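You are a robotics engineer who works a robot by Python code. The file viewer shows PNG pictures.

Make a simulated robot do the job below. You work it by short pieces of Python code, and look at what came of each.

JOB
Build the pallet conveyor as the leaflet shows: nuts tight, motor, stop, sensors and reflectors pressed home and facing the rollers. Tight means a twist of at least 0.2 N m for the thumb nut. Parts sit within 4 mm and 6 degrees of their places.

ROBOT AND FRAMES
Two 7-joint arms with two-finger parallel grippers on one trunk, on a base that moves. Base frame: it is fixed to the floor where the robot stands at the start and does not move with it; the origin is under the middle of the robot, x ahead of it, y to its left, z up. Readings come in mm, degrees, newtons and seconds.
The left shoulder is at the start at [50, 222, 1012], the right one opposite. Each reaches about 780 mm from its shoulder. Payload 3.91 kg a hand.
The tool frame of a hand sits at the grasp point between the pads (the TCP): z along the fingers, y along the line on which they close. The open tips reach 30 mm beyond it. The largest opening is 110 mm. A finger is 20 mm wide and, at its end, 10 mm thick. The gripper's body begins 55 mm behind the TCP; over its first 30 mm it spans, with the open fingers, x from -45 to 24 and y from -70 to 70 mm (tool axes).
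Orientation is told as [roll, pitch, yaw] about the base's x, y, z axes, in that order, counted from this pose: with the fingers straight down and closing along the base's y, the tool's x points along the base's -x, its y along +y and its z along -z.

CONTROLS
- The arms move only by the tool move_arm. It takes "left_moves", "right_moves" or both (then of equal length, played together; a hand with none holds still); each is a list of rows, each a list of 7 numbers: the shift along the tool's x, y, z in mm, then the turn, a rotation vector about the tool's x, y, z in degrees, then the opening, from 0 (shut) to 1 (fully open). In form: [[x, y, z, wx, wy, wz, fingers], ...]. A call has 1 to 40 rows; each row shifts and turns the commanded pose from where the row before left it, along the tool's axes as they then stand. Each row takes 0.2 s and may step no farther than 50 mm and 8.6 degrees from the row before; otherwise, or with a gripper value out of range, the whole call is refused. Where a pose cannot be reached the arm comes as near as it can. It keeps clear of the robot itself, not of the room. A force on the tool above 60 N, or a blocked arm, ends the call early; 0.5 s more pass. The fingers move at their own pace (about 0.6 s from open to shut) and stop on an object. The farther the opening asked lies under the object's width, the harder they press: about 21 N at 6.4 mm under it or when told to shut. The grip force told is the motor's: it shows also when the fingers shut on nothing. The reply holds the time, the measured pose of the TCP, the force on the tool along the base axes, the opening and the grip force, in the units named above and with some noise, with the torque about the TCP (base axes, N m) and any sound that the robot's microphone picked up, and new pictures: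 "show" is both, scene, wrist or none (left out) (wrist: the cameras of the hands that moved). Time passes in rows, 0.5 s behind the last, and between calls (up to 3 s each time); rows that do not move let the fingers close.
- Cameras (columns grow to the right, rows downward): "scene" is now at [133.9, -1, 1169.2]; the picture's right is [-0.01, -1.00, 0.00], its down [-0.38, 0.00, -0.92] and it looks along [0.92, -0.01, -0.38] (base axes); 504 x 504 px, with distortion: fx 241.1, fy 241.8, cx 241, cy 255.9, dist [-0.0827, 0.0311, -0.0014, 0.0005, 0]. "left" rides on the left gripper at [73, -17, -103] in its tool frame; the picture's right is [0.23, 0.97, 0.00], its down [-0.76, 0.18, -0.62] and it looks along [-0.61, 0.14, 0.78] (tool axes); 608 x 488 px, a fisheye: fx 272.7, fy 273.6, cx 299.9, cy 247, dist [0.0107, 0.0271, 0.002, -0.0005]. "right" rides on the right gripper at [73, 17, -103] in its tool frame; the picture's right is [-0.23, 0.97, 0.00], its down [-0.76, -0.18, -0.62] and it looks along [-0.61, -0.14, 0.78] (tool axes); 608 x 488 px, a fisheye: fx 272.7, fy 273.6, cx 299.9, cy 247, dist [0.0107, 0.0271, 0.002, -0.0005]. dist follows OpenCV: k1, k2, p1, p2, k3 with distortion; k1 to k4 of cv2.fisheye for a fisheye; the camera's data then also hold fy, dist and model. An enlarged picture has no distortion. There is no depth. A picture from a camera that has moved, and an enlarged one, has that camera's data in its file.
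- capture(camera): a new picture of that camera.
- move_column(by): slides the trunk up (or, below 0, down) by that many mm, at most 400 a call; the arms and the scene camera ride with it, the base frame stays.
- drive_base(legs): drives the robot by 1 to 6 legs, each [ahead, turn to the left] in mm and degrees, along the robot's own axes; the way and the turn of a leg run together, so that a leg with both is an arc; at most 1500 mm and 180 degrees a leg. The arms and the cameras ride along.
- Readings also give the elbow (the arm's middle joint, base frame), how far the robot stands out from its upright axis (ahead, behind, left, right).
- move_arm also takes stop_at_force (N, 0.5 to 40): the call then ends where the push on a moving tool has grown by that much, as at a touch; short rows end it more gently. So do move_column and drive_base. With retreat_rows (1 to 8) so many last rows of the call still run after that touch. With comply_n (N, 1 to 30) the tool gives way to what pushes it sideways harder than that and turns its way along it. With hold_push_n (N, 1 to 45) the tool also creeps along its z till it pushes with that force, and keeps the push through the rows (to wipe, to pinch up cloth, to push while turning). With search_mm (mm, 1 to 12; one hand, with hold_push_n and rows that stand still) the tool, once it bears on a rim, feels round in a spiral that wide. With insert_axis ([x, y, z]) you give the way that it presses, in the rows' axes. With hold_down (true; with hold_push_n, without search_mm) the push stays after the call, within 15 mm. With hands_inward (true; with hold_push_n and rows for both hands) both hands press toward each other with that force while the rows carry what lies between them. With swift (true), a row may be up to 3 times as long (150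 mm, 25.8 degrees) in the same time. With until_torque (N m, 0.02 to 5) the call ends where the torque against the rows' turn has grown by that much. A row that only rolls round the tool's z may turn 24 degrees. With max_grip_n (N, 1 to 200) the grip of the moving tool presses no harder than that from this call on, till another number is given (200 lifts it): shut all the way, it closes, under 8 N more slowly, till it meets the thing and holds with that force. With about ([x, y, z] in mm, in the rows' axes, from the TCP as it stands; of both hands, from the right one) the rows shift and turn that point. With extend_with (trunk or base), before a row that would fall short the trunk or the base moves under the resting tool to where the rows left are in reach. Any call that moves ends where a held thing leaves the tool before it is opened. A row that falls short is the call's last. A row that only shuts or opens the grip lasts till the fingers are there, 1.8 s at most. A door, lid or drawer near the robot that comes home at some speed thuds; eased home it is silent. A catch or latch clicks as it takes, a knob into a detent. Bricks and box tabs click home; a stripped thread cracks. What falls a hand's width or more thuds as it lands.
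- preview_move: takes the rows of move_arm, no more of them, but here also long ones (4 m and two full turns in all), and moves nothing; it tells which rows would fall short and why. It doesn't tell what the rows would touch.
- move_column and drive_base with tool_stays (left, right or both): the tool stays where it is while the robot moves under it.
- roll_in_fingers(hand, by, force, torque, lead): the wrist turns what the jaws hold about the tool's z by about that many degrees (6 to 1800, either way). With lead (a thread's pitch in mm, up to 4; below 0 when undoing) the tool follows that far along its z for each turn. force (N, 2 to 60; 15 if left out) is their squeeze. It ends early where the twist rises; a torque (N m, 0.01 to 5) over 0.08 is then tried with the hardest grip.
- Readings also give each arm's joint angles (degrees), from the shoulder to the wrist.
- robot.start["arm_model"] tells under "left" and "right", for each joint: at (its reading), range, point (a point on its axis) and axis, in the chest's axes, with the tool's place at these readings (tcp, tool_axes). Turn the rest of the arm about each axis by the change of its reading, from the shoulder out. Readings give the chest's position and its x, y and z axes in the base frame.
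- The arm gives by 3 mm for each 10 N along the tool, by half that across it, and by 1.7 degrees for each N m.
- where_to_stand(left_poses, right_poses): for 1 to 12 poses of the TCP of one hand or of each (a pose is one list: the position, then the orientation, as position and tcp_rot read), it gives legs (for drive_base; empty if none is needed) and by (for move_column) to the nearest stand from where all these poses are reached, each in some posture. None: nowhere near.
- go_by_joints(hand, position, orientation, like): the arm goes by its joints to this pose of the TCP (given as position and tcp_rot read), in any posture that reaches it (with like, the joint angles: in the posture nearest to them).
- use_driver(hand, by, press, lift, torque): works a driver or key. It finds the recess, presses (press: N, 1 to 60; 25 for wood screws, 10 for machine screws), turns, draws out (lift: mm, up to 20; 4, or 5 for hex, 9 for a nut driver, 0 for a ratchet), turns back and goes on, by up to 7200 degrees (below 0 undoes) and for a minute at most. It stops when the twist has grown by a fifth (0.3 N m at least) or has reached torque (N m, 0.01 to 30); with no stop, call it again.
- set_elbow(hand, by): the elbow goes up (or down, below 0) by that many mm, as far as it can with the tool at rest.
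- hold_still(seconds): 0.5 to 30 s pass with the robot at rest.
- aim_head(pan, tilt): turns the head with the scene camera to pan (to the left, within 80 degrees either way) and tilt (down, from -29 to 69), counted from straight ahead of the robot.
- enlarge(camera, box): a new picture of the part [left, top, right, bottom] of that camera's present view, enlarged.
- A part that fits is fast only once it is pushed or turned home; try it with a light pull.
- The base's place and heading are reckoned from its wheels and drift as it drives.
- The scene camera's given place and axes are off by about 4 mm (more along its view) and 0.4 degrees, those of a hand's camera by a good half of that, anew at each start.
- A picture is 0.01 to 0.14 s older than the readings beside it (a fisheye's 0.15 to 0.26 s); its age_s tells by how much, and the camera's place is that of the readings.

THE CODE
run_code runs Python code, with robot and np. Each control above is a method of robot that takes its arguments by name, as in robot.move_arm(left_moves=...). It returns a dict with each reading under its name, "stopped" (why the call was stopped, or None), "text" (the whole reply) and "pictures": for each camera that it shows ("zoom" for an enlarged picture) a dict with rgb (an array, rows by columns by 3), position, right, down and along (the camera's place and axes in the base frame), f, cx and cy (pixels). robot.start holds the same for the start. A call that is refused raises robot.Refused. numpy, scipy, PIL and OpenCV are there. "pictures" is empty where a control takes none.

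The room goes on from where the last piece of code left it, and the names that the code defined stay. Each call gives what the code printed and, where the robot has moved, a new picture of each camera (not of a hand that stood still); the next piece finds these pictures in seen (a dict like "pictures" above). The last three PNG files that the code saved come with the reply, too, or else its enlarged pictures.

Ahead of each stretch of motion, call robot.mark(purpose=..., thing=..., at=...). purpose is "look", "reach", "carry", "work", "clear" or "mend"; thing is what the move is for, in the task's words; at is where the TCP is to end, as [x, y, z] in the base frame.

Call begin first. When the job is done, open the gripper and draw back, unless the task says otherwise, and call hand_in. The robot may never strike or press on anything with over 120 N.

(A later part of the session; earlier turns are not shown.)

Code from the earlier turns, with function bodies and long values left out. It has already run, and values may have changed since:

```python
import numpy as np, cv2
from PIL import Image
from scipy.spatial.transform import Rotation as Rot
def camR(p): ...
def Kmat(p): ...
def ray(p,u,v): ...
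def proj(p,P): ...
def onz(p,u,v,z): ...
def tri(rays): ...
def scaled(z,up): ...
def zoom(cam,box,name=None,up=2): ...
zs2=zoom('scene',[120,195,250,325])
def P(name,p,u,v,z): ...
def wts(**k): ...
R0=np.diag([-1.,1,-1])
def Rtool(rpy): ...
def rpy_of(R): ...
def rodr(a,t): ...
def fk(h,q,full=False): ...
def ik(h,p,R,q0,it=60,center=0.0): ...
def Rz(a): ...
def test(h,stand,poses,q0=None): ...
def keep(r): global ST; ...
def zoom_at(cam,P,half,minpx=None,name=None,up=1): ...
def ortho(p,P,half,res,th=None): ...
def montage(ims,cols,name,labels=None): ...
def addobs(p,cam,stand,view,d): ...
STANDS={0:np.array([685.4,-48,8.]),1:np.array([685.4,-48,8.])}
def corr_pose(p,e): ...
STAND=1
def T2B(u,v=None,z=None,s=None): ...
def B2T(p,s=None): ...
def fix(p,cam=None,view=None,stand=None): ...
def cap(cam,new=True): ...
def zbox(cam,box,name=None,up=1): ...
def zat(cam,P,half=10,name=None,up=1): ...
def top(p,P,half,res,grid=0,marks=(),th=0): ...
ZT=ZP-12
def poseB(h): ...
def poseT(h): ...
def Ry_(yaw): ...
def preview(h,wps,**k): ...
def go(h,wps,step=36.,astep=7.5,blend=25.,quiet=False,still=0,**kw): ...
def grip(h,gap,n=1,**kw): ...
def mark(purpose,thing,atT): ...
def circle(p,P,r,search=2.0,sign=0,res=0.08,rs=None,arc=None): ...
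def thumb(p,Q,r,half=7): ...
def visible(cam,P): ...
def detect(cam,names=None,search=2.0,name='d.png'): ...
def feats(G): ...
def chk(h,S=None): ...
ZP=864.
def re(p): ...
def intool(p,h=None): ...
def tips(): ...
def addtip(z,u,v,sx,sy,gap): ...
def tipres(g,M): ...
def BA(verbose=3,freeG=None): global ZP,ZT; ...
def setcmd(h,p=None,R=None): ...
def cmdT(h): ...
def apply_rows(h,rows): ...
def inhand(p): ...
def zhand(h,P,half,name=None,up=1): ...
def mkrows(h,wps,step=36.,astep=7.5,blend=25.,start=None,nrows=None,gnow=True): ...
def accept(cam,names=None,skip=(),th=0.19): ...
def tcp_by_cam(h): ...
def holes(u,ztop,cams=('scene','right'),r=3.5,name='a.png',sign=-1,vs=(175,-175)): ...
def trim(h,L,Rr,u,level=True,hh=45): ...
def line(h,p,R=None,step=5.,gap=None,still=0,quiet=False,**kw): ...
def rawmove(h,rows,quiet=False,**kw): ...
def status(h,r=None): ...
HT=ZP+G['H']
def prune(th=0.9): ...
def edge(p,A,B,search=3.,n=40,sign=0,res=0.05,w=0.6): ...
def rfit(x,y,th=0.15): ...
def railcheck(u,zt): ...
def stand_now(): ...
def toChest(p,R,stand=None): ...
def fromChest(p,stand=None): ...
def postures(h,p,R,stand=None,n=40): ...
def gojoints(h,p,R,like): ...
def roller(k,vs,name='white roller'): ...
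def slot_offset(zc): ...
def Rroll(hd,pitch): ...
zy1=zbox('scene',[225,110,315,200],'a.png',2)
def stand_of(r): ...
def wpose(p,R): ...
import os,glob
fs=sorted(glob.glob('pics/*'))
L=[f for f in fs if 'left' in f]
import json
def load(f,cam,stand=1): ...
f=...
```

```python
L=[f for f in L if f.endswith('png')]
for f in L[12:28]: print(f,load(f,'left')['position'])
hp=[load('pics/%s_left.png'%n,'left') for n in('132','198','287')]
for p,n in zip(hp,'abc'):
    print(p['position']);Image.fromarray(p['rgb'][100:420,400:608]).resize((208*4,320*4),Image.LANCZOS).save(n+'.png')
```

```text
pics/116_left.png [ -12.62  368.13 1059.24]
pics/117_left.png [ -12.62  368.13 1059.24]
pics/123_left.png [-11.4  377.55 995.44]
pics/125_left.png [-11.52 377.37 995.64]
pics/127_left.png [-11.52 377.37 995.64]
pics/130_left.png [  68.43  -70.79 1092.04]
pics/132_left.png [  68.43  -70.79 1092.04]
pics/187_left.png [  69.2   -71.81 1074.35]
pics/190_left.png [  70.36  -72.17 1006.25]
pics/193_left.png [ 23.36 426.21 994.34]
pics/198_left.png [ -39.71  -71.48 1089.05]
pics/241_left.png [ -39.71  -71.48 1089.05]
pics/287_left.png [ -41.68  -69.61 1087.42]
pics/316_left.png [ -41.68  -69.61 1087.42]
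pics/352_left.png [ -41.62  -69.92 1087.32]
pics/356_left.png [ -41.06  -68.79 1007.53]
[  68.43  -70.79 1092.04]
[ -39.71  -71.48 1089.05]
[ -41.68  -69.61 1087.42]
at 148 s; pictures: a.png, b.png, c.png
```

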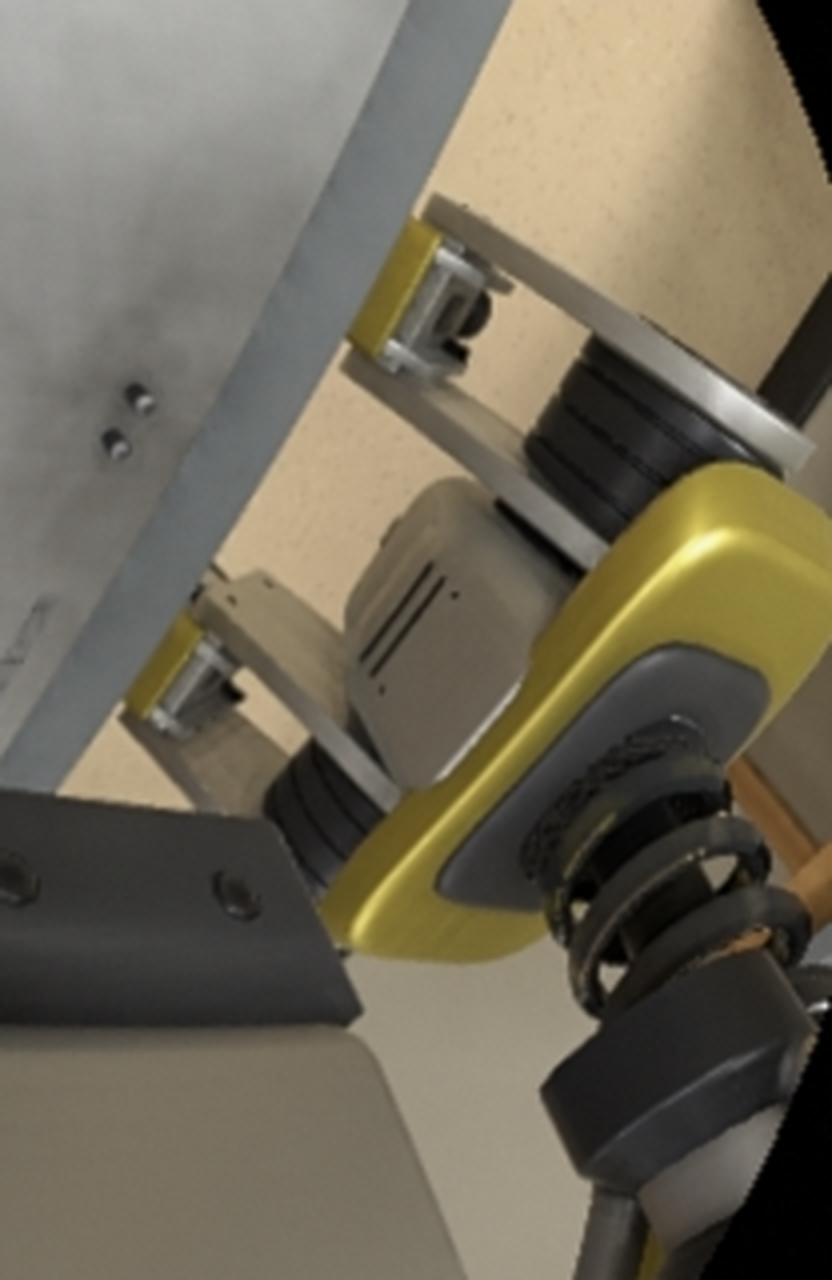

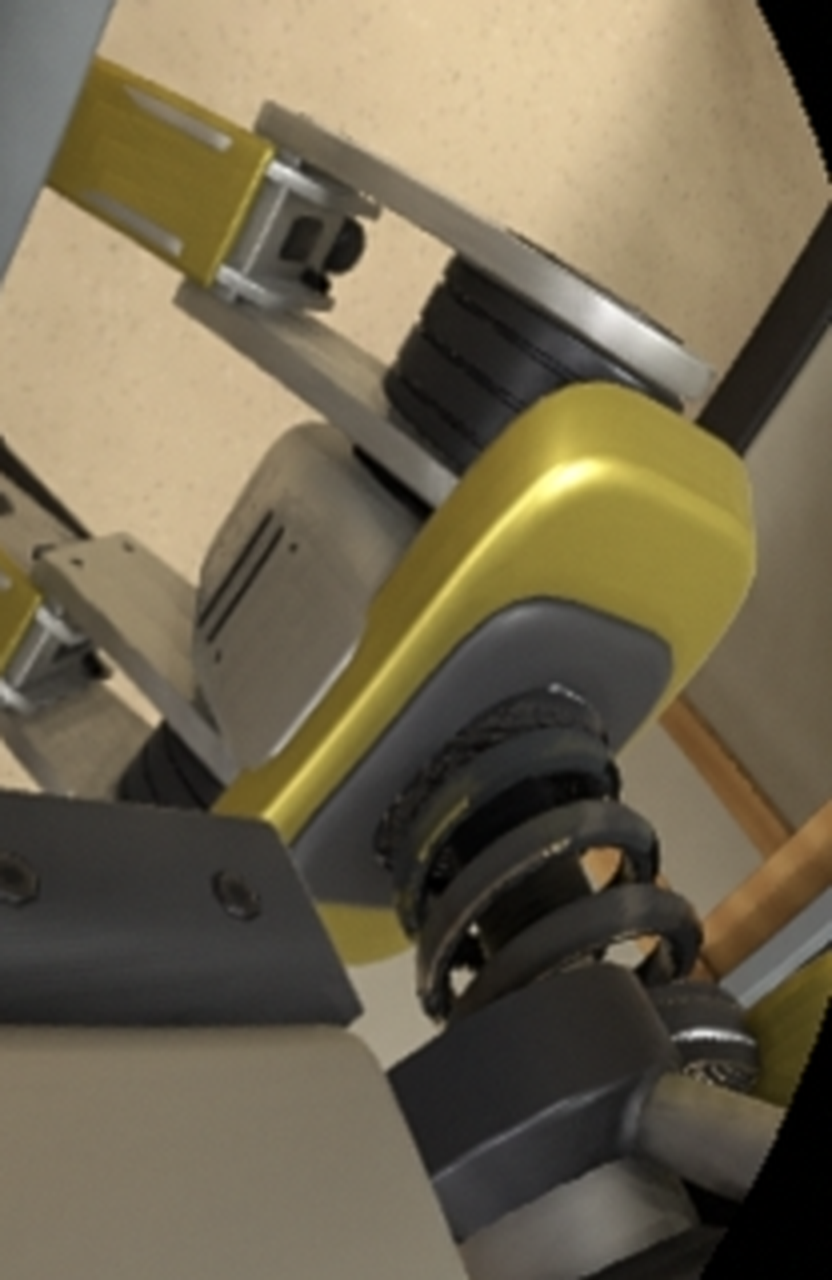

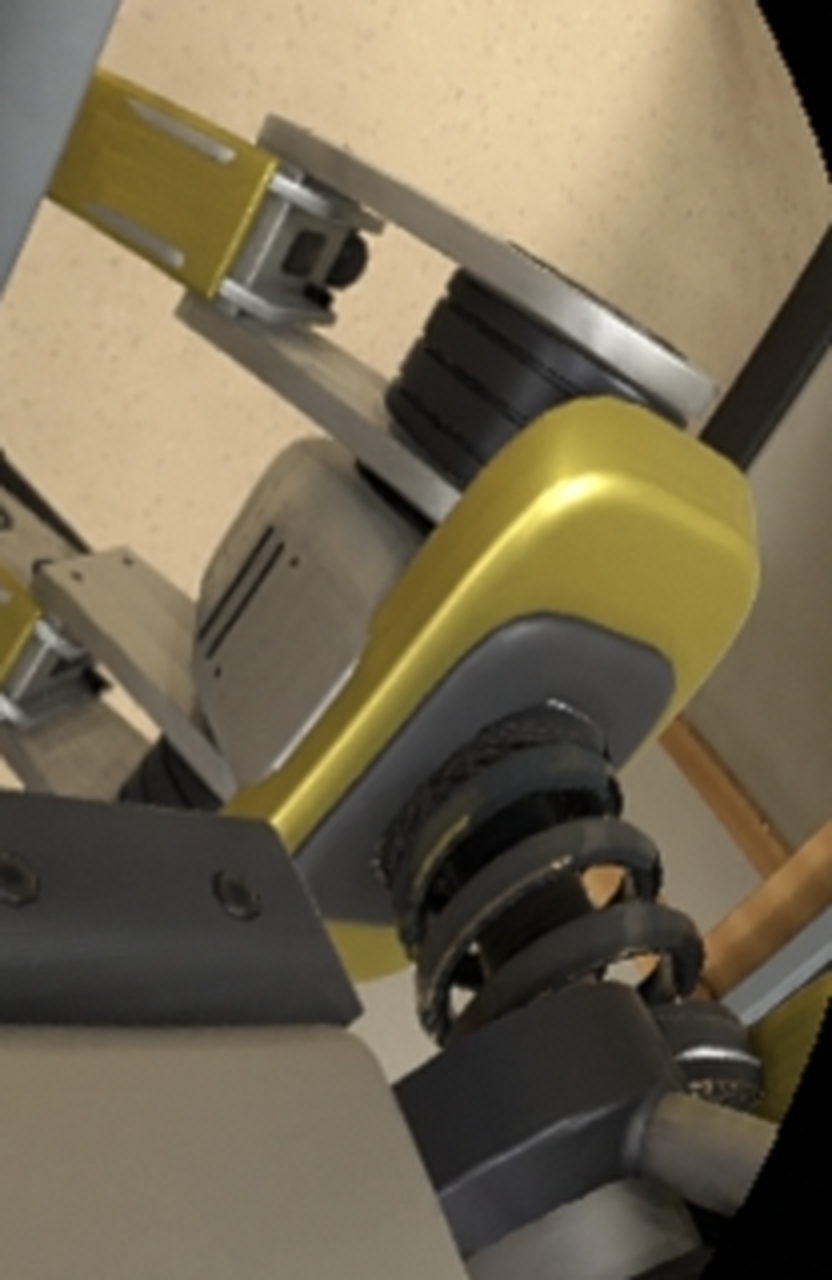

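```python
def tr(a,b,name):
    f=lambda q:((q[0]+.5)/4-.5+400,(q[1]+.5)/4-.5+100)
    o2,d2=ray(hp[1],*f(b));o2=o2-[0,0,3.8]
    P_,e=tri([ray(hp[0],*f(a)),(o2,d2)]);print(name,np.round(P_-[-368,110,0]),e)
tr((455,594),(294,547),'belly dot');tr((382,690),(218,657),'belly dot2')
tr((715,540),(590,467),'hip cover corner');tr((815,445),(718,375),'thigh plate top');tr((436,193),(269,101),'thigh plate lower');tr((343,366),(174,298),'inner plate')
tr((268,583),(129,546),'left thigh screw');tr((683,720),(565,690),'waist base');tr((675,645),(545,601),'grey corner');tr((765,955),(625,970),'chest block')
```

```text
belly dot [ 35. -36. 808.] [0.21, 0.21]
belly dot2 [ 38.  18. 809.] [0.51, 0.51]
hip cover corner [   3. -123.  870.] [1.42, 1.42]
thigh plate top [ -77. -169.  843.] [0.98, 0.98]
thigh plate lower [  55. -170.  694.] [0.02, 0.02]
inner plate [ 62. -80. 702.] [0.13, 0.13]
left thigh screw [ -7.  60. 669.] [0.56, 0.56]
waist base [-38. -56. 891.] [0.34, 0.34]
grey corner [ -4. -81. 882.] [0.14, 0.14]
chest block [  36.  -50. 1000.] [0.8, 0.8]
at 148 s; pictures: none, as the robot has not moved
```

```python
cap('left');detect('left',search=4,name='d.png');accept('left');BA(1)
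pc_,Rc_=tcp_by_cam('left');status('left')
z=zat('left',[60,319,ZT+14],110)
for s in(8,-8):
    e=edge(z,[-20,319.1+s+(-20-78.5)*.0363,ZT+14],[120,319.1+s+(120-78.5)*.0363,ZT+14],search=2.5,n=40);c,n=rfit(e[:,0],e[:,1]);print(s,np.degrees(c[0]),np.polyval(c,78.5)-s,n)
Image.fromarray(top(z,np.array([60,319,ZT+14]),(90,25),.2,grid=10)).save('a.png')
```

```text
{'H': 76.88, 'hp': 7.65, 'tw': 9.77, 'pb': 1.08, 'tz': 29.62} ZP 861.54 0.72 stand 1 [689.3  -46.29   7.98] [0.35 0.33 0.06]
l44 [-0.56  0.11 -0.21  0.01 -0.02  0.02] [0.1  0.07 0.14 0.07 0.02 0.12]
TCP by camera [  81.73  318.42 1010.97] [0.1  0.15 2.01] cmd [  78.55  318.84 1010.  ]
left T [  81.51  318.46 1011.1 ] rpy [0.1  0.2  1.92] meas-cmd [ 2.96 -0.38  1.1 ] [ 0.09  0.2  -0.14] 
   F [-0.2, -0.1, -0.1] M [0.01, -0.03, -0.01] gap 31.8 0.1 q [ 105.   47. -102.  102.  -80.   88. -125.] elb [-107.  534. 1211.] cz 1156.8 t 147.9
8 2.1035090630679796 319.2793878620522 40
-8 2.14486296679367 319.20989947646973 40
at 148 s; pictures: d.png, a.png
```

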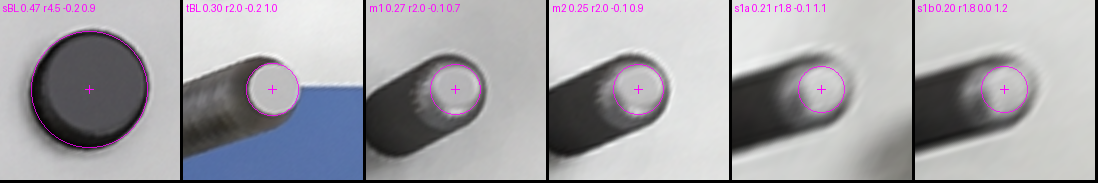

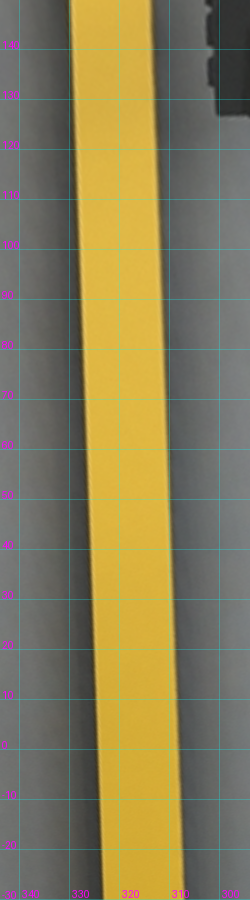

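```python
setcmd('left',pc_,Rc_);Y1=np.array([78.5,319.25])
mark('reach','yellow guide bar',[*Y1,882.7])
r=go('left',[([*Y1,900],2.12)],step=30,quiet=True)
r=line('left',[*Y1,882.7],step=6,stop_at_force=6,quiet=True)
r=grip('left',0)
mark('carry','yellow guide bar',[-55,0,940])
zh=HT+6+33.1
r=go('left',[([*Y1,995],None),([-55,0,995],90),([-55,0,zh],90)],step=30,astep=6,blend=30,still=3)
for c in('scene','right'): cap(c)
detect('scene',search=3,name='b.png');detect('right',search=3,name='c.png')
Hs=holes(-55,HT+20,r=3.3,sign=0)
```

```text
left T [ 78.47 319.79 882.6 ] rpy [0.1  0.2  1.92] meas-cmd [-0.03  0.54 -0.1 ] [ 0.09  0.2  -0.2 ] 
   F [0.2, -0.6, -0.4] M [-0.01, 0.0, -0.01] gap 15.5 20.8 q [  91.   46. -108.  100.  -92.   73. -123.] elb [ -98.  532. 1160.] cz 1159.4 t 151.2
left T [-55.1    0.24 978.5 ] rpy [-0.   -0.1  89.82] meas-cmd [-0.1   0.24  1.12] [ 0.1  -0.   -0.18] 
   F [0.4, -0.7, -1.6] M [0.0, 0.01, -0.02] gap 15.5 20.8 q [ 106.   -6. -101.   96.  -75.   76.    8.] elb [ -33.  280. 1232.] cz 1151.9 t 156.4
scene 175 [-54.87 175.01 958.28] 0.37 3.5
right 175 [-58.58 170.02 958.28] 0.09 3.3
  tri (array([-57.5 , 173.32, 958.39]), [2.56, 2.56])
scene -175 [ -55.06 -176.05  958.28] 0.4 3.5
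right -175 [ -57.14 -174.42  958.28] 0.29 3.5
  tri (array([ -56.25, -174.65,  959.91]), [0.19, 0.19])
at 156 s; pictures: scene, left, b.png, c.png, a.png
```

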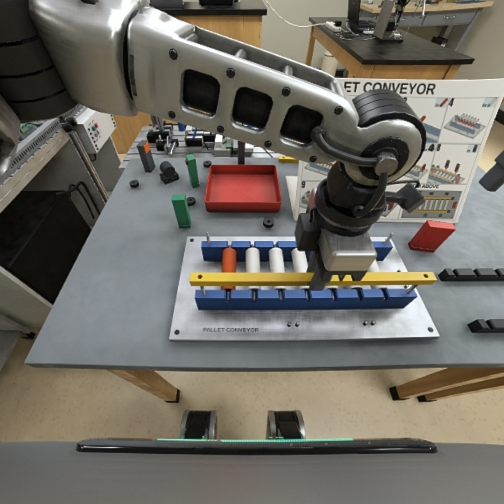

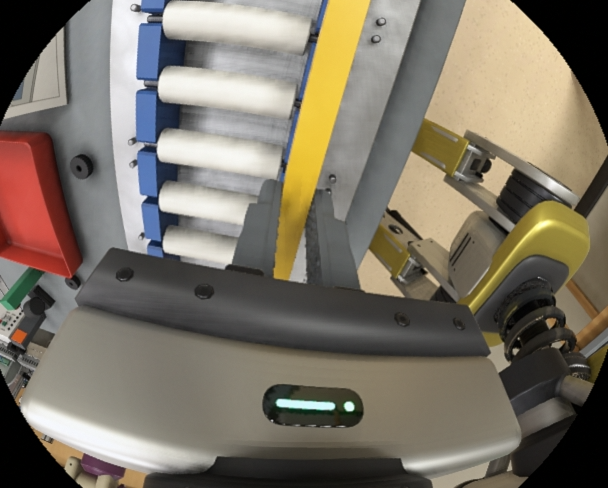

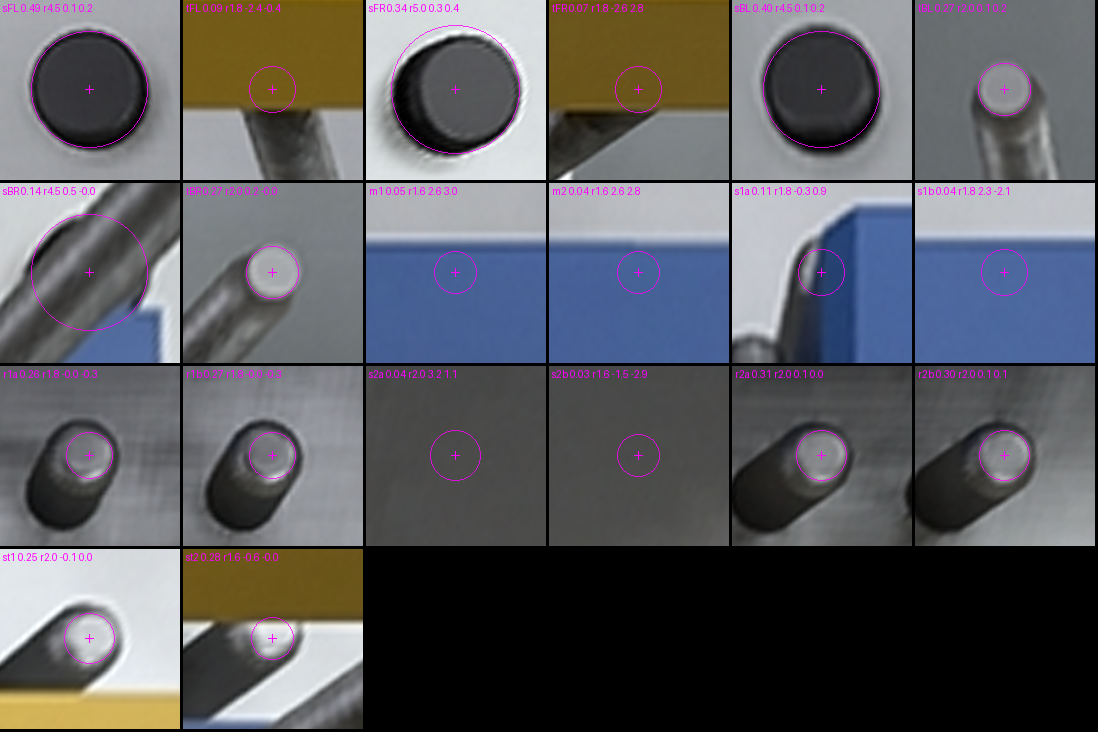

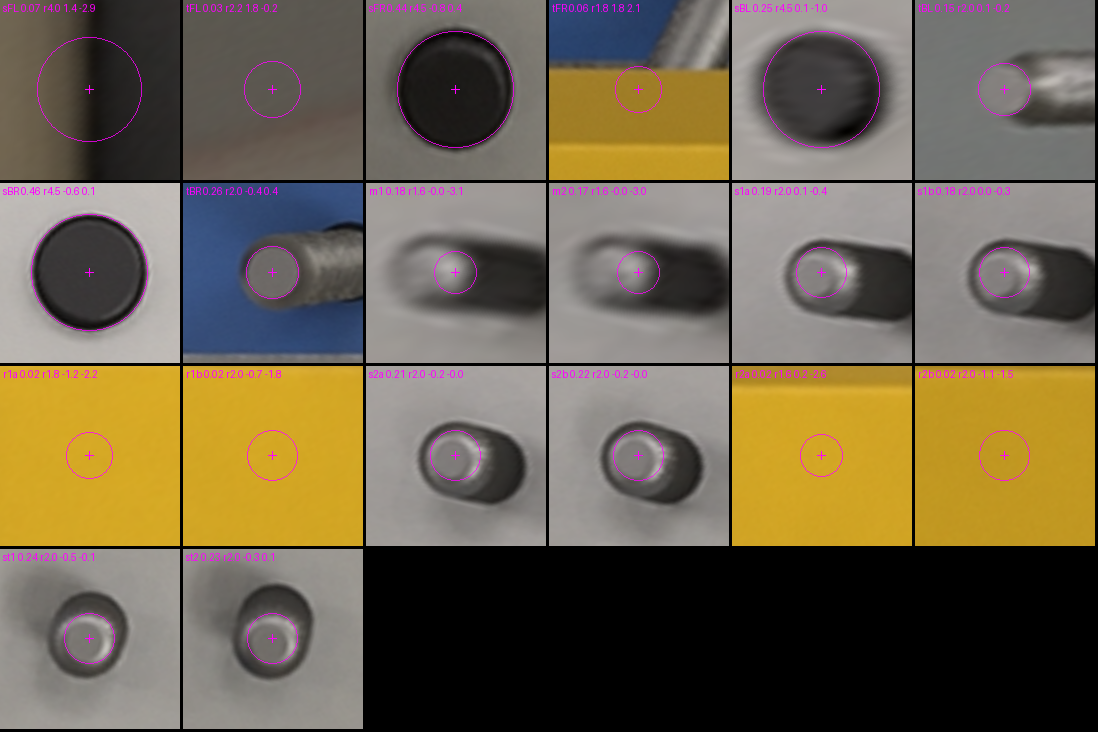

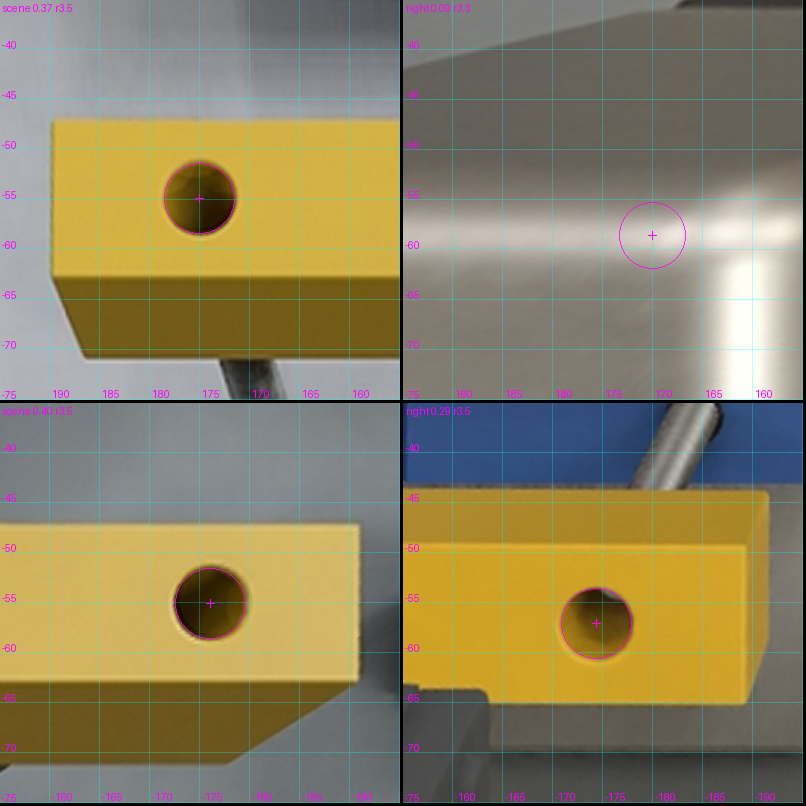

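```python
accept('scene',skip=['st2']);accept('right',th=.18,skip=['m1','m2']);BA(2);prune()
Hs=holes(-55,959.5,r=3.5,sign=0)
def edges2(u,zt,v0=-186,v1=-40,cam='right',half=80):
    z=zat(cam,[u,(v0+v1)/2,zt],half)
    for s in(8,-8):
        e=edge(z,[u+s,v0,zt],[u+s,v1,zt],search=3,n=60);c,n=rfit(e[:,1],e[:,0]);print('edge',s,round(np.degrees(c[0]),2),np.polyval(c,[-175,175])-s,n)
edges2(-55,959.5);edges2(-55,959.5,40,186,'scene');edges2(-55,959.5,-186,-90,'scene')
```

```text
{'H': 76.88, 'hp': 7.63, 'tw': 9.77, 'pb': 1.09, 'tz': 29.63} ZP 861.55 0.69 stand 1 [689.25 -46.24   7.97] [0.32 0.31 0.06]
s45 [-0.13  0.04  0.03 -0.    0.02  0.  ] [0.19 0.37 0.04 0.15 0.06 0.27 0.26 0.06 0.07 0.24]
r46 [ 0.44 -0.27 -0.07  0.01 -0.01 -0.11] [0.24 0.1  0.21 0.27 0.19 0.13 0.08 0.11 0.26 0.17]
scene 175 [-55.73 174.75 959.5 ] 0.37 3.5
right 175 [-58.64 170.14 959.5 ] 0.08 3.3
  tri (array([-57.83, 173.36, 959.35]), [2.19, 2.19])
scene -175 [ -55.95 -174.9   959.5 ] 0.4 3.5
right -175 [ -56.27 -175.06  959.5 ] 0.29 3.5
  tri (array([ -56.1 , -174.97,  959.58]), [0.17, 0.17])
edge 8 0.18 [-56.14 -55.02] 60
edge -8 0.22 [-56.05 -54.7 ] 51
edge 8 -0.02 [-55.76 -55.89] 60
edge -8 0.0 [-55.45 -55.45] 60
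edge 8 -0.01 [-55.9  -55.93] 59
edge -8 -0.04 [-55.6  -55.86] 60
at 156 s; pictures: a.png
```

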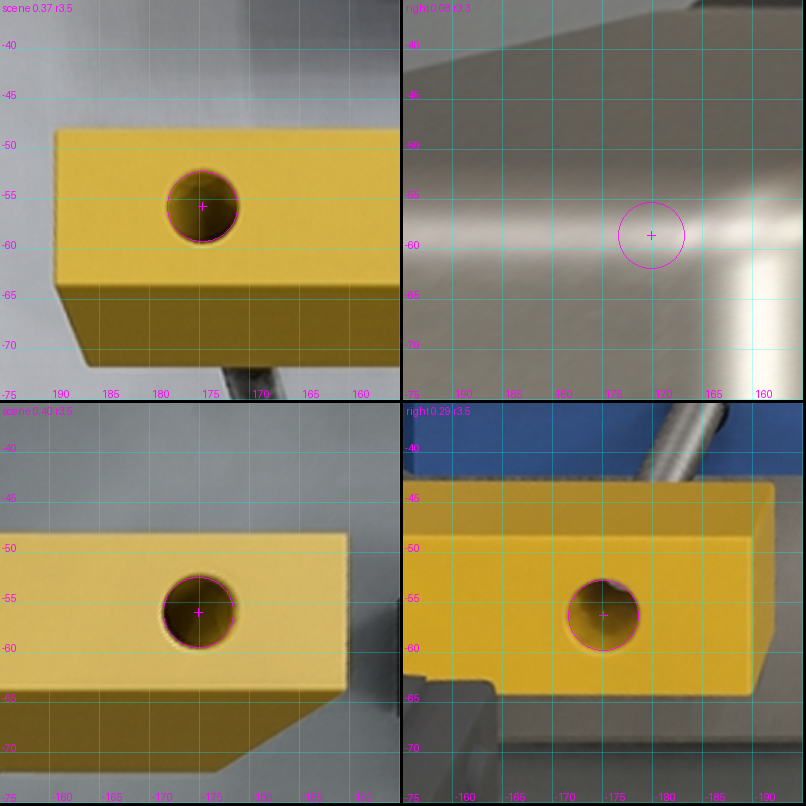

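```python
p,R,zt=trim('left',np.array([-55.25,174.9,958.7]),np.array([-56.1,-174.97,959.58]),-55)
r=line('left',p-[0,0,3],R,quiet=True)
r=line('left',p-[0,0,15],R,step=2.5,stop_at_force=4)
if not r['stopped']: r=line('left',p-[0,0,43],R,step=4,stop_at_force=6)
print(p[2]-(zt-14-(ZP+45)))
```

```text
trim [ 0.68 -0.01  0.  ] 0.14 0.14
left T [-54.22   0.37 964.1 ] rpy [ 0.   -0.2  89.83] meas-cmd [0.06 0.44 1.72] [ 0.06  0.   -0.32] 
   F [-0.4, 0.7, -0.9] M [-0.01, -0.01, 0.01] gap 15.5 20.8 q [ 105.   -6. -102.   96.  -76.   75.    8.] elb [ -32.  278. 1224.] cz 1151.8 t 158.3
left T [-54.49  -0.81 939.3 ] rpy [ 0.    0.   89.83] meas-cmd [-0.2  -0.74 -0.  ] [-0.14  0.   -0.32] 
   F [0.4, 0.6, -0.3] M [-0.14, 0.01, 0.04] gap 15.5 20.9 q [ 103.   -7. -105.   96.  -78.   73.    9.] elb [ -28.  274. 1211.] cz 1151.8 t 160.6
  > stopped in row 8 (left hand): the force on the tool changed by as much as was asked; the commanded pose now lies on the row's line, as far along as the tool got
938.7898237189661
at 161 s; pictures: scene, left
```

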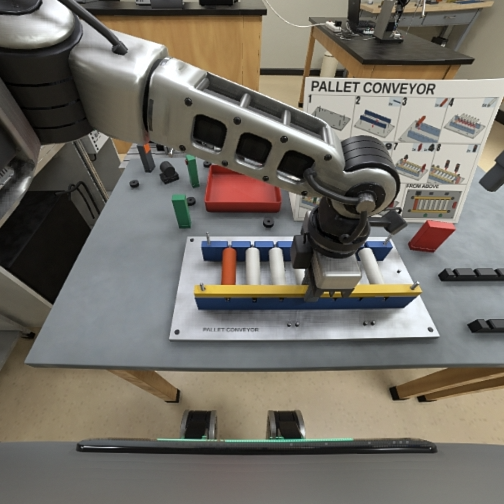

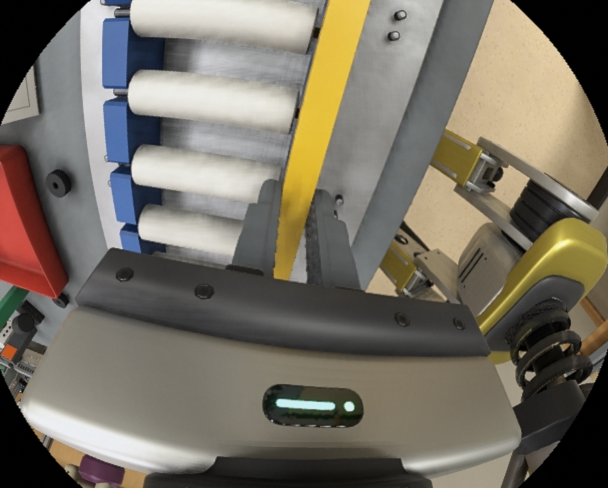

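```python
zs2f=fix(dict(zs2,cam='scene',stand=0,view='s0'))
print('duct far top',tri([ray(zy1,601,87),ray(zs2f,899,191)]))
dz_=tri([ray(zy1,601,87),ray(zs2f,899,191)])[0][2];print('duct near',onz(zy1,700,531,dz_),onz(zy1,797,532,dz_))
print('cyl end',tri([ray(zy1,497,260),ray(zs2f,853,243)]),'white box',tri([ray(zy1,317,458),ray(zs2f,765,290)]))
def Rtilt(t,hd=0): return Rz(hd)@Rot.from_euler('x',-t,degrees=True).as_matrix()@Ry_(90)
s_=np.linspace(0,1,40)[:,None]
LEAF=np.concatenate([np.array([178,v,850])+s_*np.array([144,0,266]) for v in np.linspace(-18,-446,44)]+[np.array([361,-104,850])+s_*np.array([-60,0,226])])
def segd(P,a,b):
    t=np.clip((P-a)@(b-a)/((b-a)@(b-a)),0,1);return np.linalg.norm(P-a-t[:,None]*(b-a),axis=1).min()
def clear(h,q,stand):
    p,R,pts,_=fk(h,q,True);pts=fromChest(pts,stand);p=fromChest(p,stand)
    return dict(upper=round(segd(LEAF,pts[1],pts[3])-62),fore=round(segd(LEAF,pts[3],pts[5])-48),wrist=round(segd(LEAF,pts[5],pts[5]+(p-pts[5])*.7)-62),el=np.round(pts[3]))
HD2=-3.5;bdir=Rz(HD2)@np.array([0,1.,0]);BH=np.array([454.6,-22,0])
def bar_pt(off): return BH-bdir*(175-off)
q=np.array(ST['left_joint angles'])
for stand in[(-305,64,-55,1100),(-305,64,-55,1150),(-305,40,-55,1100),(-300,40,-55,1070)]:
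  print(stand,fromChest([50,222,0],stand))
  for t,off in((55,20),(55,40),(55,60),(60,20),(60,40)):
    R=Rtilt(t,HD2);zc_=ZT+3+29.6*np.cos(np.radians(t))+10*np.sin(np.radians(t));p=bar_pt(off+20)+[0,0,zc_]
    qq,e,a=ik('left',*toChest(p,R,stand),[95,60,-95,30,-30,80,0],it=120,center=.3);print('  ',t,off,np.round(qq),round(e,1),clear('left',qq,stand))
```

```text
duct far top (array([894.22, -59.18, 820.83]), [0.77, 0.77])
duct near [548.29 -57.53 820.83] [547.78 -89.31 820.83]
cyl end (array([744.35,  -5.48, 819.02]), [0.49, 0.49]) white box (array([555.91,  69.48, 841.31]), [0.66, 0.66])
(-305, 64, -55, 1100) [ -94.47  150.38 1100.  ]
   55 20 [ 69.  49. -63.  23. -50.  66. -83.] 0.0 {'upper': 86, 'fore': 40, 'wrist': 39, 'el': array([ 194.,  110., 1034.])}
   55 40 [ 67.  53. -63.  28. -48.  66. -83.] 0.0 {'upper': 104, 'fore': 60, 'wrist': 41, 'el': array([ 196.,  132., 1033.])}
   55 60 [ 65.  56. -63.  31. -47.  66. -83.] 0.0 {'upper': 121, 'fore': 77, 'wrist': 47, 'el': array([ 196.,  151., 1033.])}
   60 20 [ 67.  48. -61.  21. -44.  67. -88.] 0.0 {'upper': 84, 'fore': 44, 'wrist': 37, 'el': array([ 192.,  109., 1027.])}
   60 40 [ 65.  52. -61.  26. -43.  66. -88.] 0.0 {'upper': 103, 'fore': 65, 'wrist': 40, 'el': array([ 194.,  132., 1025.])}
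(-305, 64, -55, 1150) [ -94.47  150.38 1150.  ]
   55 20 [ 64.  45. -57.  17. -51.  66. -90.] 8.7 {'upper': 86, 'fore': 27, 'wrist': 32, 'el': array([ 185.,   96., 1062.])}
   55 40 [ 68.  41. -60.   3. -49.  72. -97.] 3.1 {'upper': 74, 'fore': 22, 'wrist': 38, 'el': array([ 182.,   73., 1071.])}
   55 60 [ 65.  45. -62.   9. -45.  71. -96.] 0.0 {'upper': 87, 'fore': 45, 'wrist': 46, 'el': array([ 187.,   97., 1066.])}
   60 20 [ 62.  45. -57.  17. -44.  65. -94.] 11.5 {'upper': 88, 'fore': 34, 'wrist': 28, 'el': array([ 184.,  101., 1055.])}
   60 40 [ 60.  47. -52.  19. -47.  67. -94.] 8.7 {'upper': 99, 'fore': 51, 'wrist': 33, 'el': array([ 185.,  115., 1053.])}
(-305, 40, -55, 1100) [ -94.47  126.38 1100.  ]
   55 20 [ 66.  54. -63.  30. -48.  65. -82.] 0.0 {'upper': 90, 'fore': 43, 'wrist': 39, 'el': array([ 196.,  116., 1032.])}
   55 40 [ 64.  58. -62.  33. -47.  65. -83.] 0.0 {'upper': 105, 'fore': 60, 'wrist': 41, 'el': array([ 196.,  133., 1033.])}
   55 60 [ 63.  61. -62.  35. -45.  66. -84.] 0.0 {'upper': 120, 'fore': 76, 'wrist': 47, 'el': array([ 196.,  149., 1034.])}
   60 20 [ 64.  54. -61.  28. -42.  65. -87.] 0.0 {'upper': 88, 'fore': 48, 'wrist': 37, 'el': array([ 194.,  116., 1025.])}
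   60 40 [ 62.  57. -60.  31. -41.  66. -88.] 0.0 {'upper': 104, 'fore': 66, 'wrist': 40, 'el': array([ 194.,  133., 1025.])}
(-300, 40, -55, 1070) [ -89.47  126.38 1070.  ]
   55 20 [ 68.  59. -64.  38. -50.  64. -76.] 0.0 {'upper': 102, 'fore': 57, 'wrist': 39, 'el': array([ 204.,  136., 1014.])}
   55 40 [ 66.  62. -63.  41. -48.  64. -77.] 0.0 {'upper': 118, 'fore': 72, 'wrist': 41, 'el': array([ 203.,  152., 1015.])}
   55 60 [ 65.  65. -63.  42. -46.  65. -78.] 0.0 {'upper': 132, 'fore': 87, 'wrist': 47, 'el': array([ 201.,  167., 1017.])}
   60 20 [ 65.  59. -61.  38. -44.  63. -81.] 0.0 {'upper': 104, 'fore': 64, 'wrist': 37, 'el': array([ 202.,  139., 1006.])}
   60 40 [ 63.  62. -61.  40. -42.  64. -82.] 0.0 {'upper': 119, 'fore': 80, 'wrist': 40, 'el': array([ 201.,  155., 1008.])}
at 161 s; pictures: none, as the robot has not moved
```

```python
mark('clear','yellow guide bar',[-55,0,1000]);grip('left',32,quiet=True)
p,R=cmdT('left');R2=Rtilt(55,HD2)
PG2=bar_pt(40)+[0,0,ZT+3+29.6*np.cos(np.radians(55))+10*np.sin(np.radians(55))];print(PG2)
mark('reach','second yellow guide bar',PG2)
w=[([p[0],p[1],1010],None),([170,70,1050],R2)]
preview('left',w)
r=go('left',w,blend=30)
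r=keep(robot.move_column(by=-72,tool_stays='left'));status('left',r);setcmd('right')
x,y,hd=ST['robot x, y, heading'];print(B2T([x,y,0]),hd-STANDS[STAND][2],ST['stands out'])
```

```text
[ 446.36 -156.75  877.72]
12 rows: every row is in reach
left T [ 168.99   69.98 1050.9 ] rpy [ 0.4  55.1  86.73] meas-cmd [-1.01 -0.02  0.9 ] [-0.09  0.23 -0.1 ] 
   F [0.4, 0.6, 0.0] M [0.01, -0.02, -0.03] gap 32.4 0.1 q [ 82.  20. -74.  68. -59.  63. -55.] elb [ -32.  417. 1121.] cz 1151.8 t 163.9
left T [ 169.42   70.12 1051.2 ] rpy [ 0.3  54.8  86.73] meas-cmd [-0.58  0.12  1.2 ] [ 0.21  0.16 -0.02] 
   F [0.4, -0.2, 0.4] M [0.01, -0.02, -0.02] gap 32.4 0.0 q [ 90.  19. -73.  66. -56.  68. -51.] elb [ -31.  413. 1084.] cz 1080.8 t 165.7
[-365.08  107.42    0.  ] 0.02691588866137451 [599.0, 293.0, 374.0, 562.0]
at 166 s; pictures: scene, right, left
```

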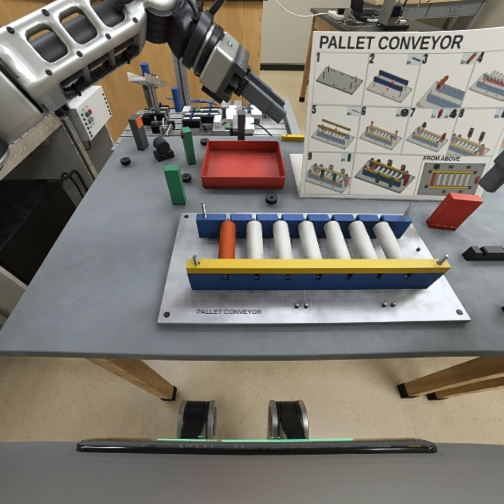

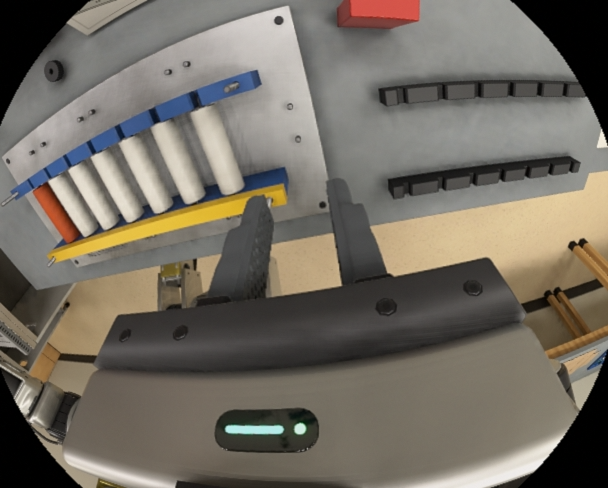

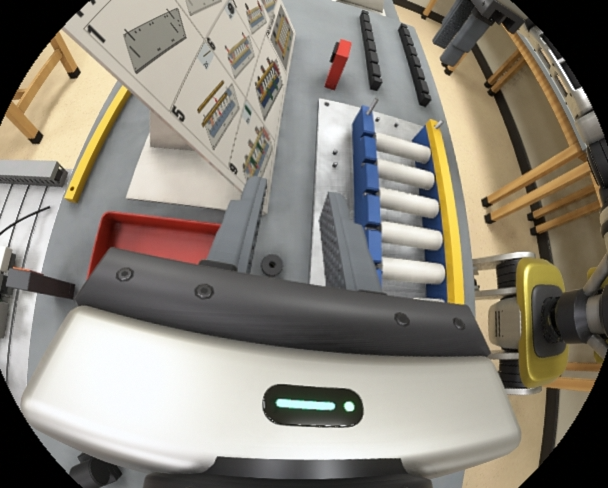

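```python
r=keep(robot.hold_still(seconds=0.5))
cap('scene');detect('scene',names=['sFL','sFR','sBL','tBL','tFL','tFR','tBR','r1a','r1b','r2a','r2b','st1','st2'],name='d.png');accept('scene')
cap('left');detect('left',search=4,name='d.png');accept('left');BA(2);prune()
ZA={}
for n,P_,h_ in(('sensor1',[410,395,895],60),('motor',[362,325,875],50),('green2',[330,240,895],60),('green1',[163,243,895],60),('sensor2',[421,112,895],60),('nutA',[168,47,860],25),('nutB',[250,240,860],25),('nutC',[435,222,860],25),('nutD',[340,415,860],25),('stop',[95,-300,890],60)):
    ZA[n]=zat('scene',P_,h_)
montage([ZA[n]['rgb'] for n in('sensor1','motor','green2','green1')],2,'a.png');montage([ZA[n]['rgb'] for n in('sensor2','nutB','nutC','nutD')],2,'b.png')
mark('reach','second yellow guide bar',PG2)
r=keep(robot.drive_base(legs=[[0,-32.4],[83.5,-22.6]],tool_stays='left'));status('left',r)
x,y,hd=ST['robot x, y, heading'];print(B2T([x,y,0]),hd-STANDS[STAND][2],ST['stands out'])
r=keep(robot.aim_head(pan=58,tilt=40))
```

```text
{'H': 76.93, 'hp': 7.66, 'tw': 9.78, 'pb': 1.06, 'tz': 29.77} ZP 861.23 0.65 stand 1 [689.2  -46.23   7.98] [0.31 0.3  0.06]
s47 [ 0.15 -0.1   0.17 -0.01 -0.   -0.  ] [0.09 0.25 0.09 0.14 0.16 0.08 0.21 0.23 0.14 0.14 0.11 0.08]
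l48 [ 0.11 -0.79 -0.81  0.09  0.01  0.01] [0.25 0.08 0.09 0.11 0.14]
drop l9 m1 0.9
left T [ 169.56   82.17 1050.5 ] rpy [-0.1  55.2  87.32] meas-cmd [-0.5  12.23  0.5 ] [-0.2  -0.05  0.91] 
   F [-0.2, 0.2, -1.4] M [-0.02, -0.03, -0.01] gap 32.4 0.0 q [ 81. 100. -66. 117. -49.  57. -40.] elb [  16.  463. 1092.] cz 1078.2 t 175.2
  > stops so far: 1
  > stopped in leg 2: the robot was blocked (the scanner: something stands in the base's way); the commanded pose is now the measured one
[-343.07   88.94    0.  ] -41.48406907803905 [459.0, 293.0, 577.0, 562.0]
at 177 s; pictures: scene, right, left, d.png, a.png, b.png
```

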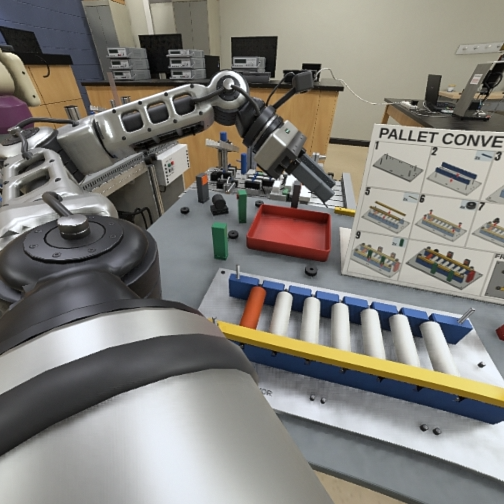

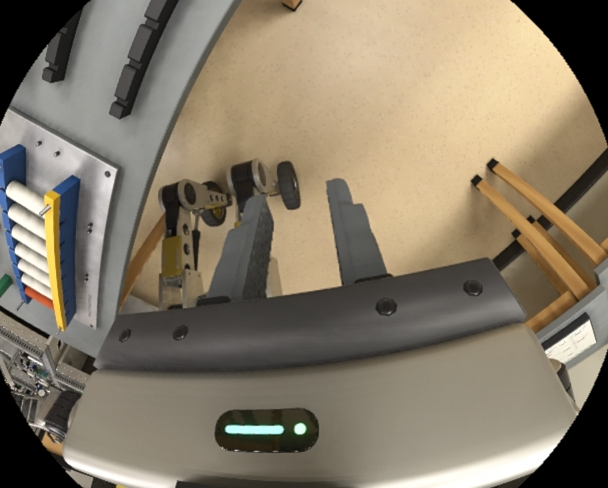

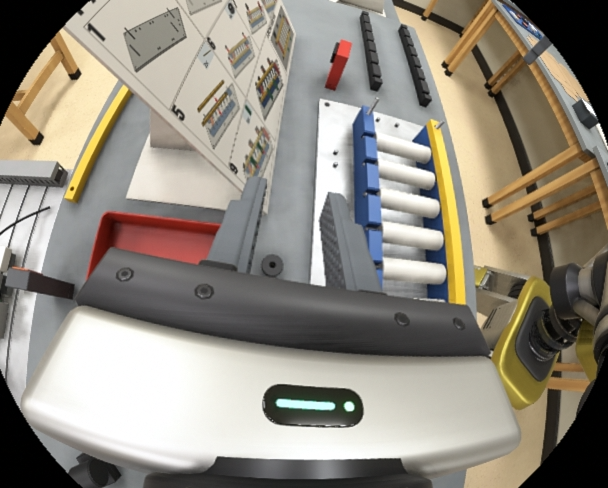

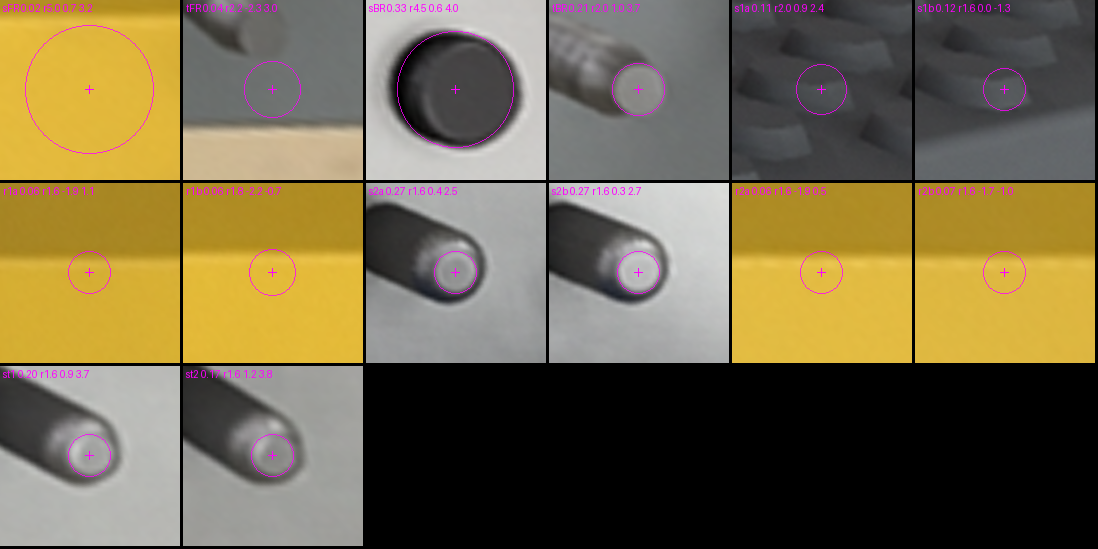

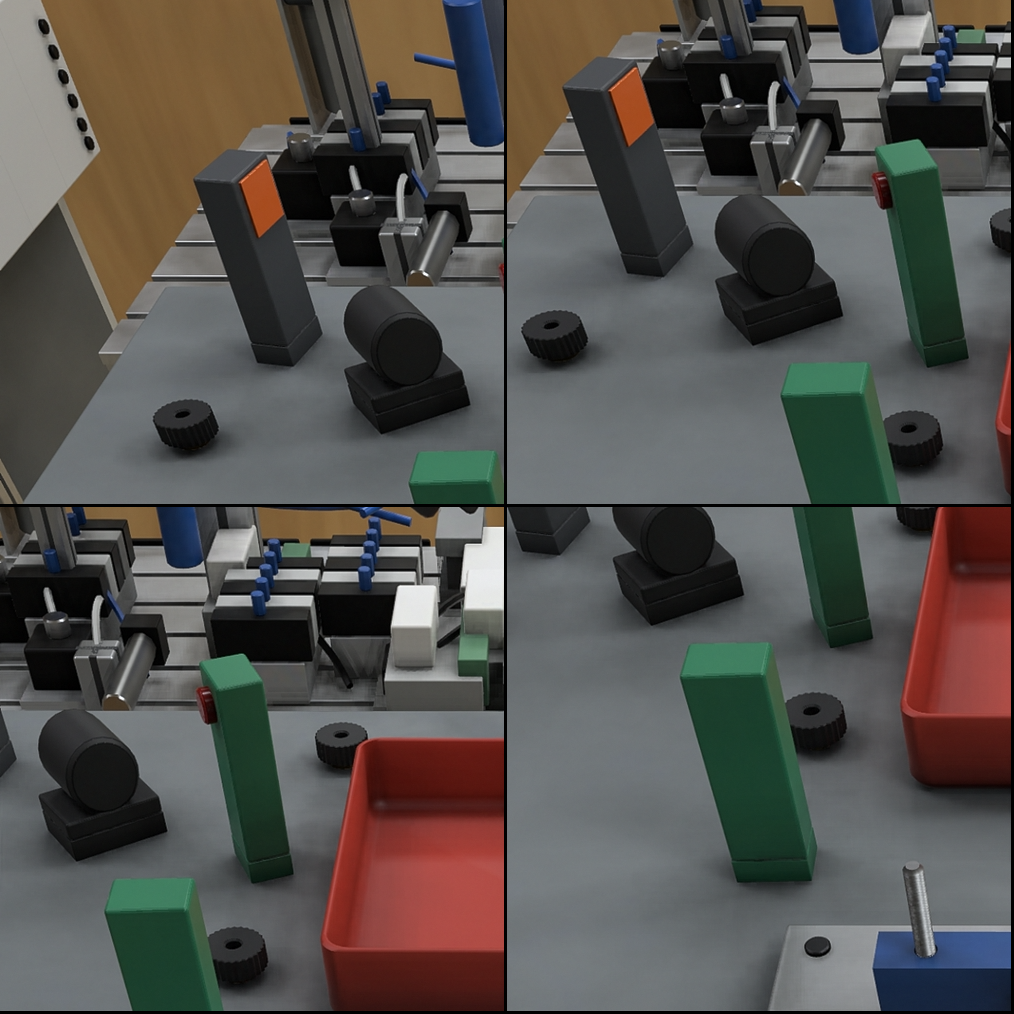

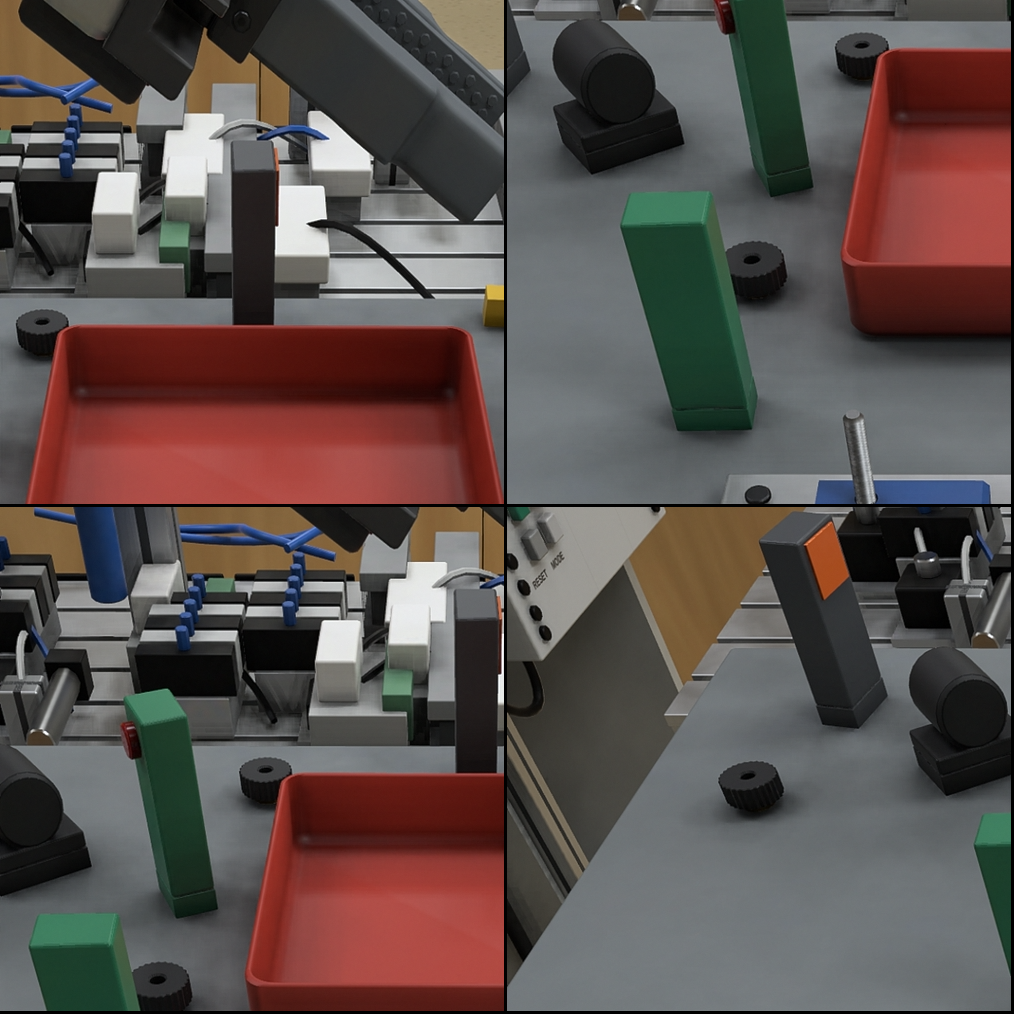

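```python
def newstand(h=None,pT=None,RT=None):
    """start a new stand; if hand h physically stayed at table pose (pT,RT), use that as the first guess"""
    global STAND
    old=STANDS[STAND].copy();STAND=max(STANDS)+1;STANDS[STAND]=old
    if h:
        p,R=poseB(h);a=Rot.from_matrix(R@RT.T).as_euler('xyz',degrees=True)[2];o=p-Rz(a)@pT;STANDS[STAND]=np.array([o[0],o[1],a])
    print('stand',STAND,STANDS[STAND])
newstand('left',np.array([169.4,70.1,1051.]),Rot.from_euler('xyz',[.3,54.9,86.73],degrees=True).as_matrix()@R0)
r=keep(robot.hold_still(seconds=0.5))
for c in('scene','left','right'): cap(c)
detect('scene',search=5,name='a.png');detect('left',search=6,name='b.png');detect('right',search=6,name='c.png')
```

```text
stand 2 [689.35 -37.03   9.  ]
at 177 s; pictures: scene, a.png, b.png, c.png
```

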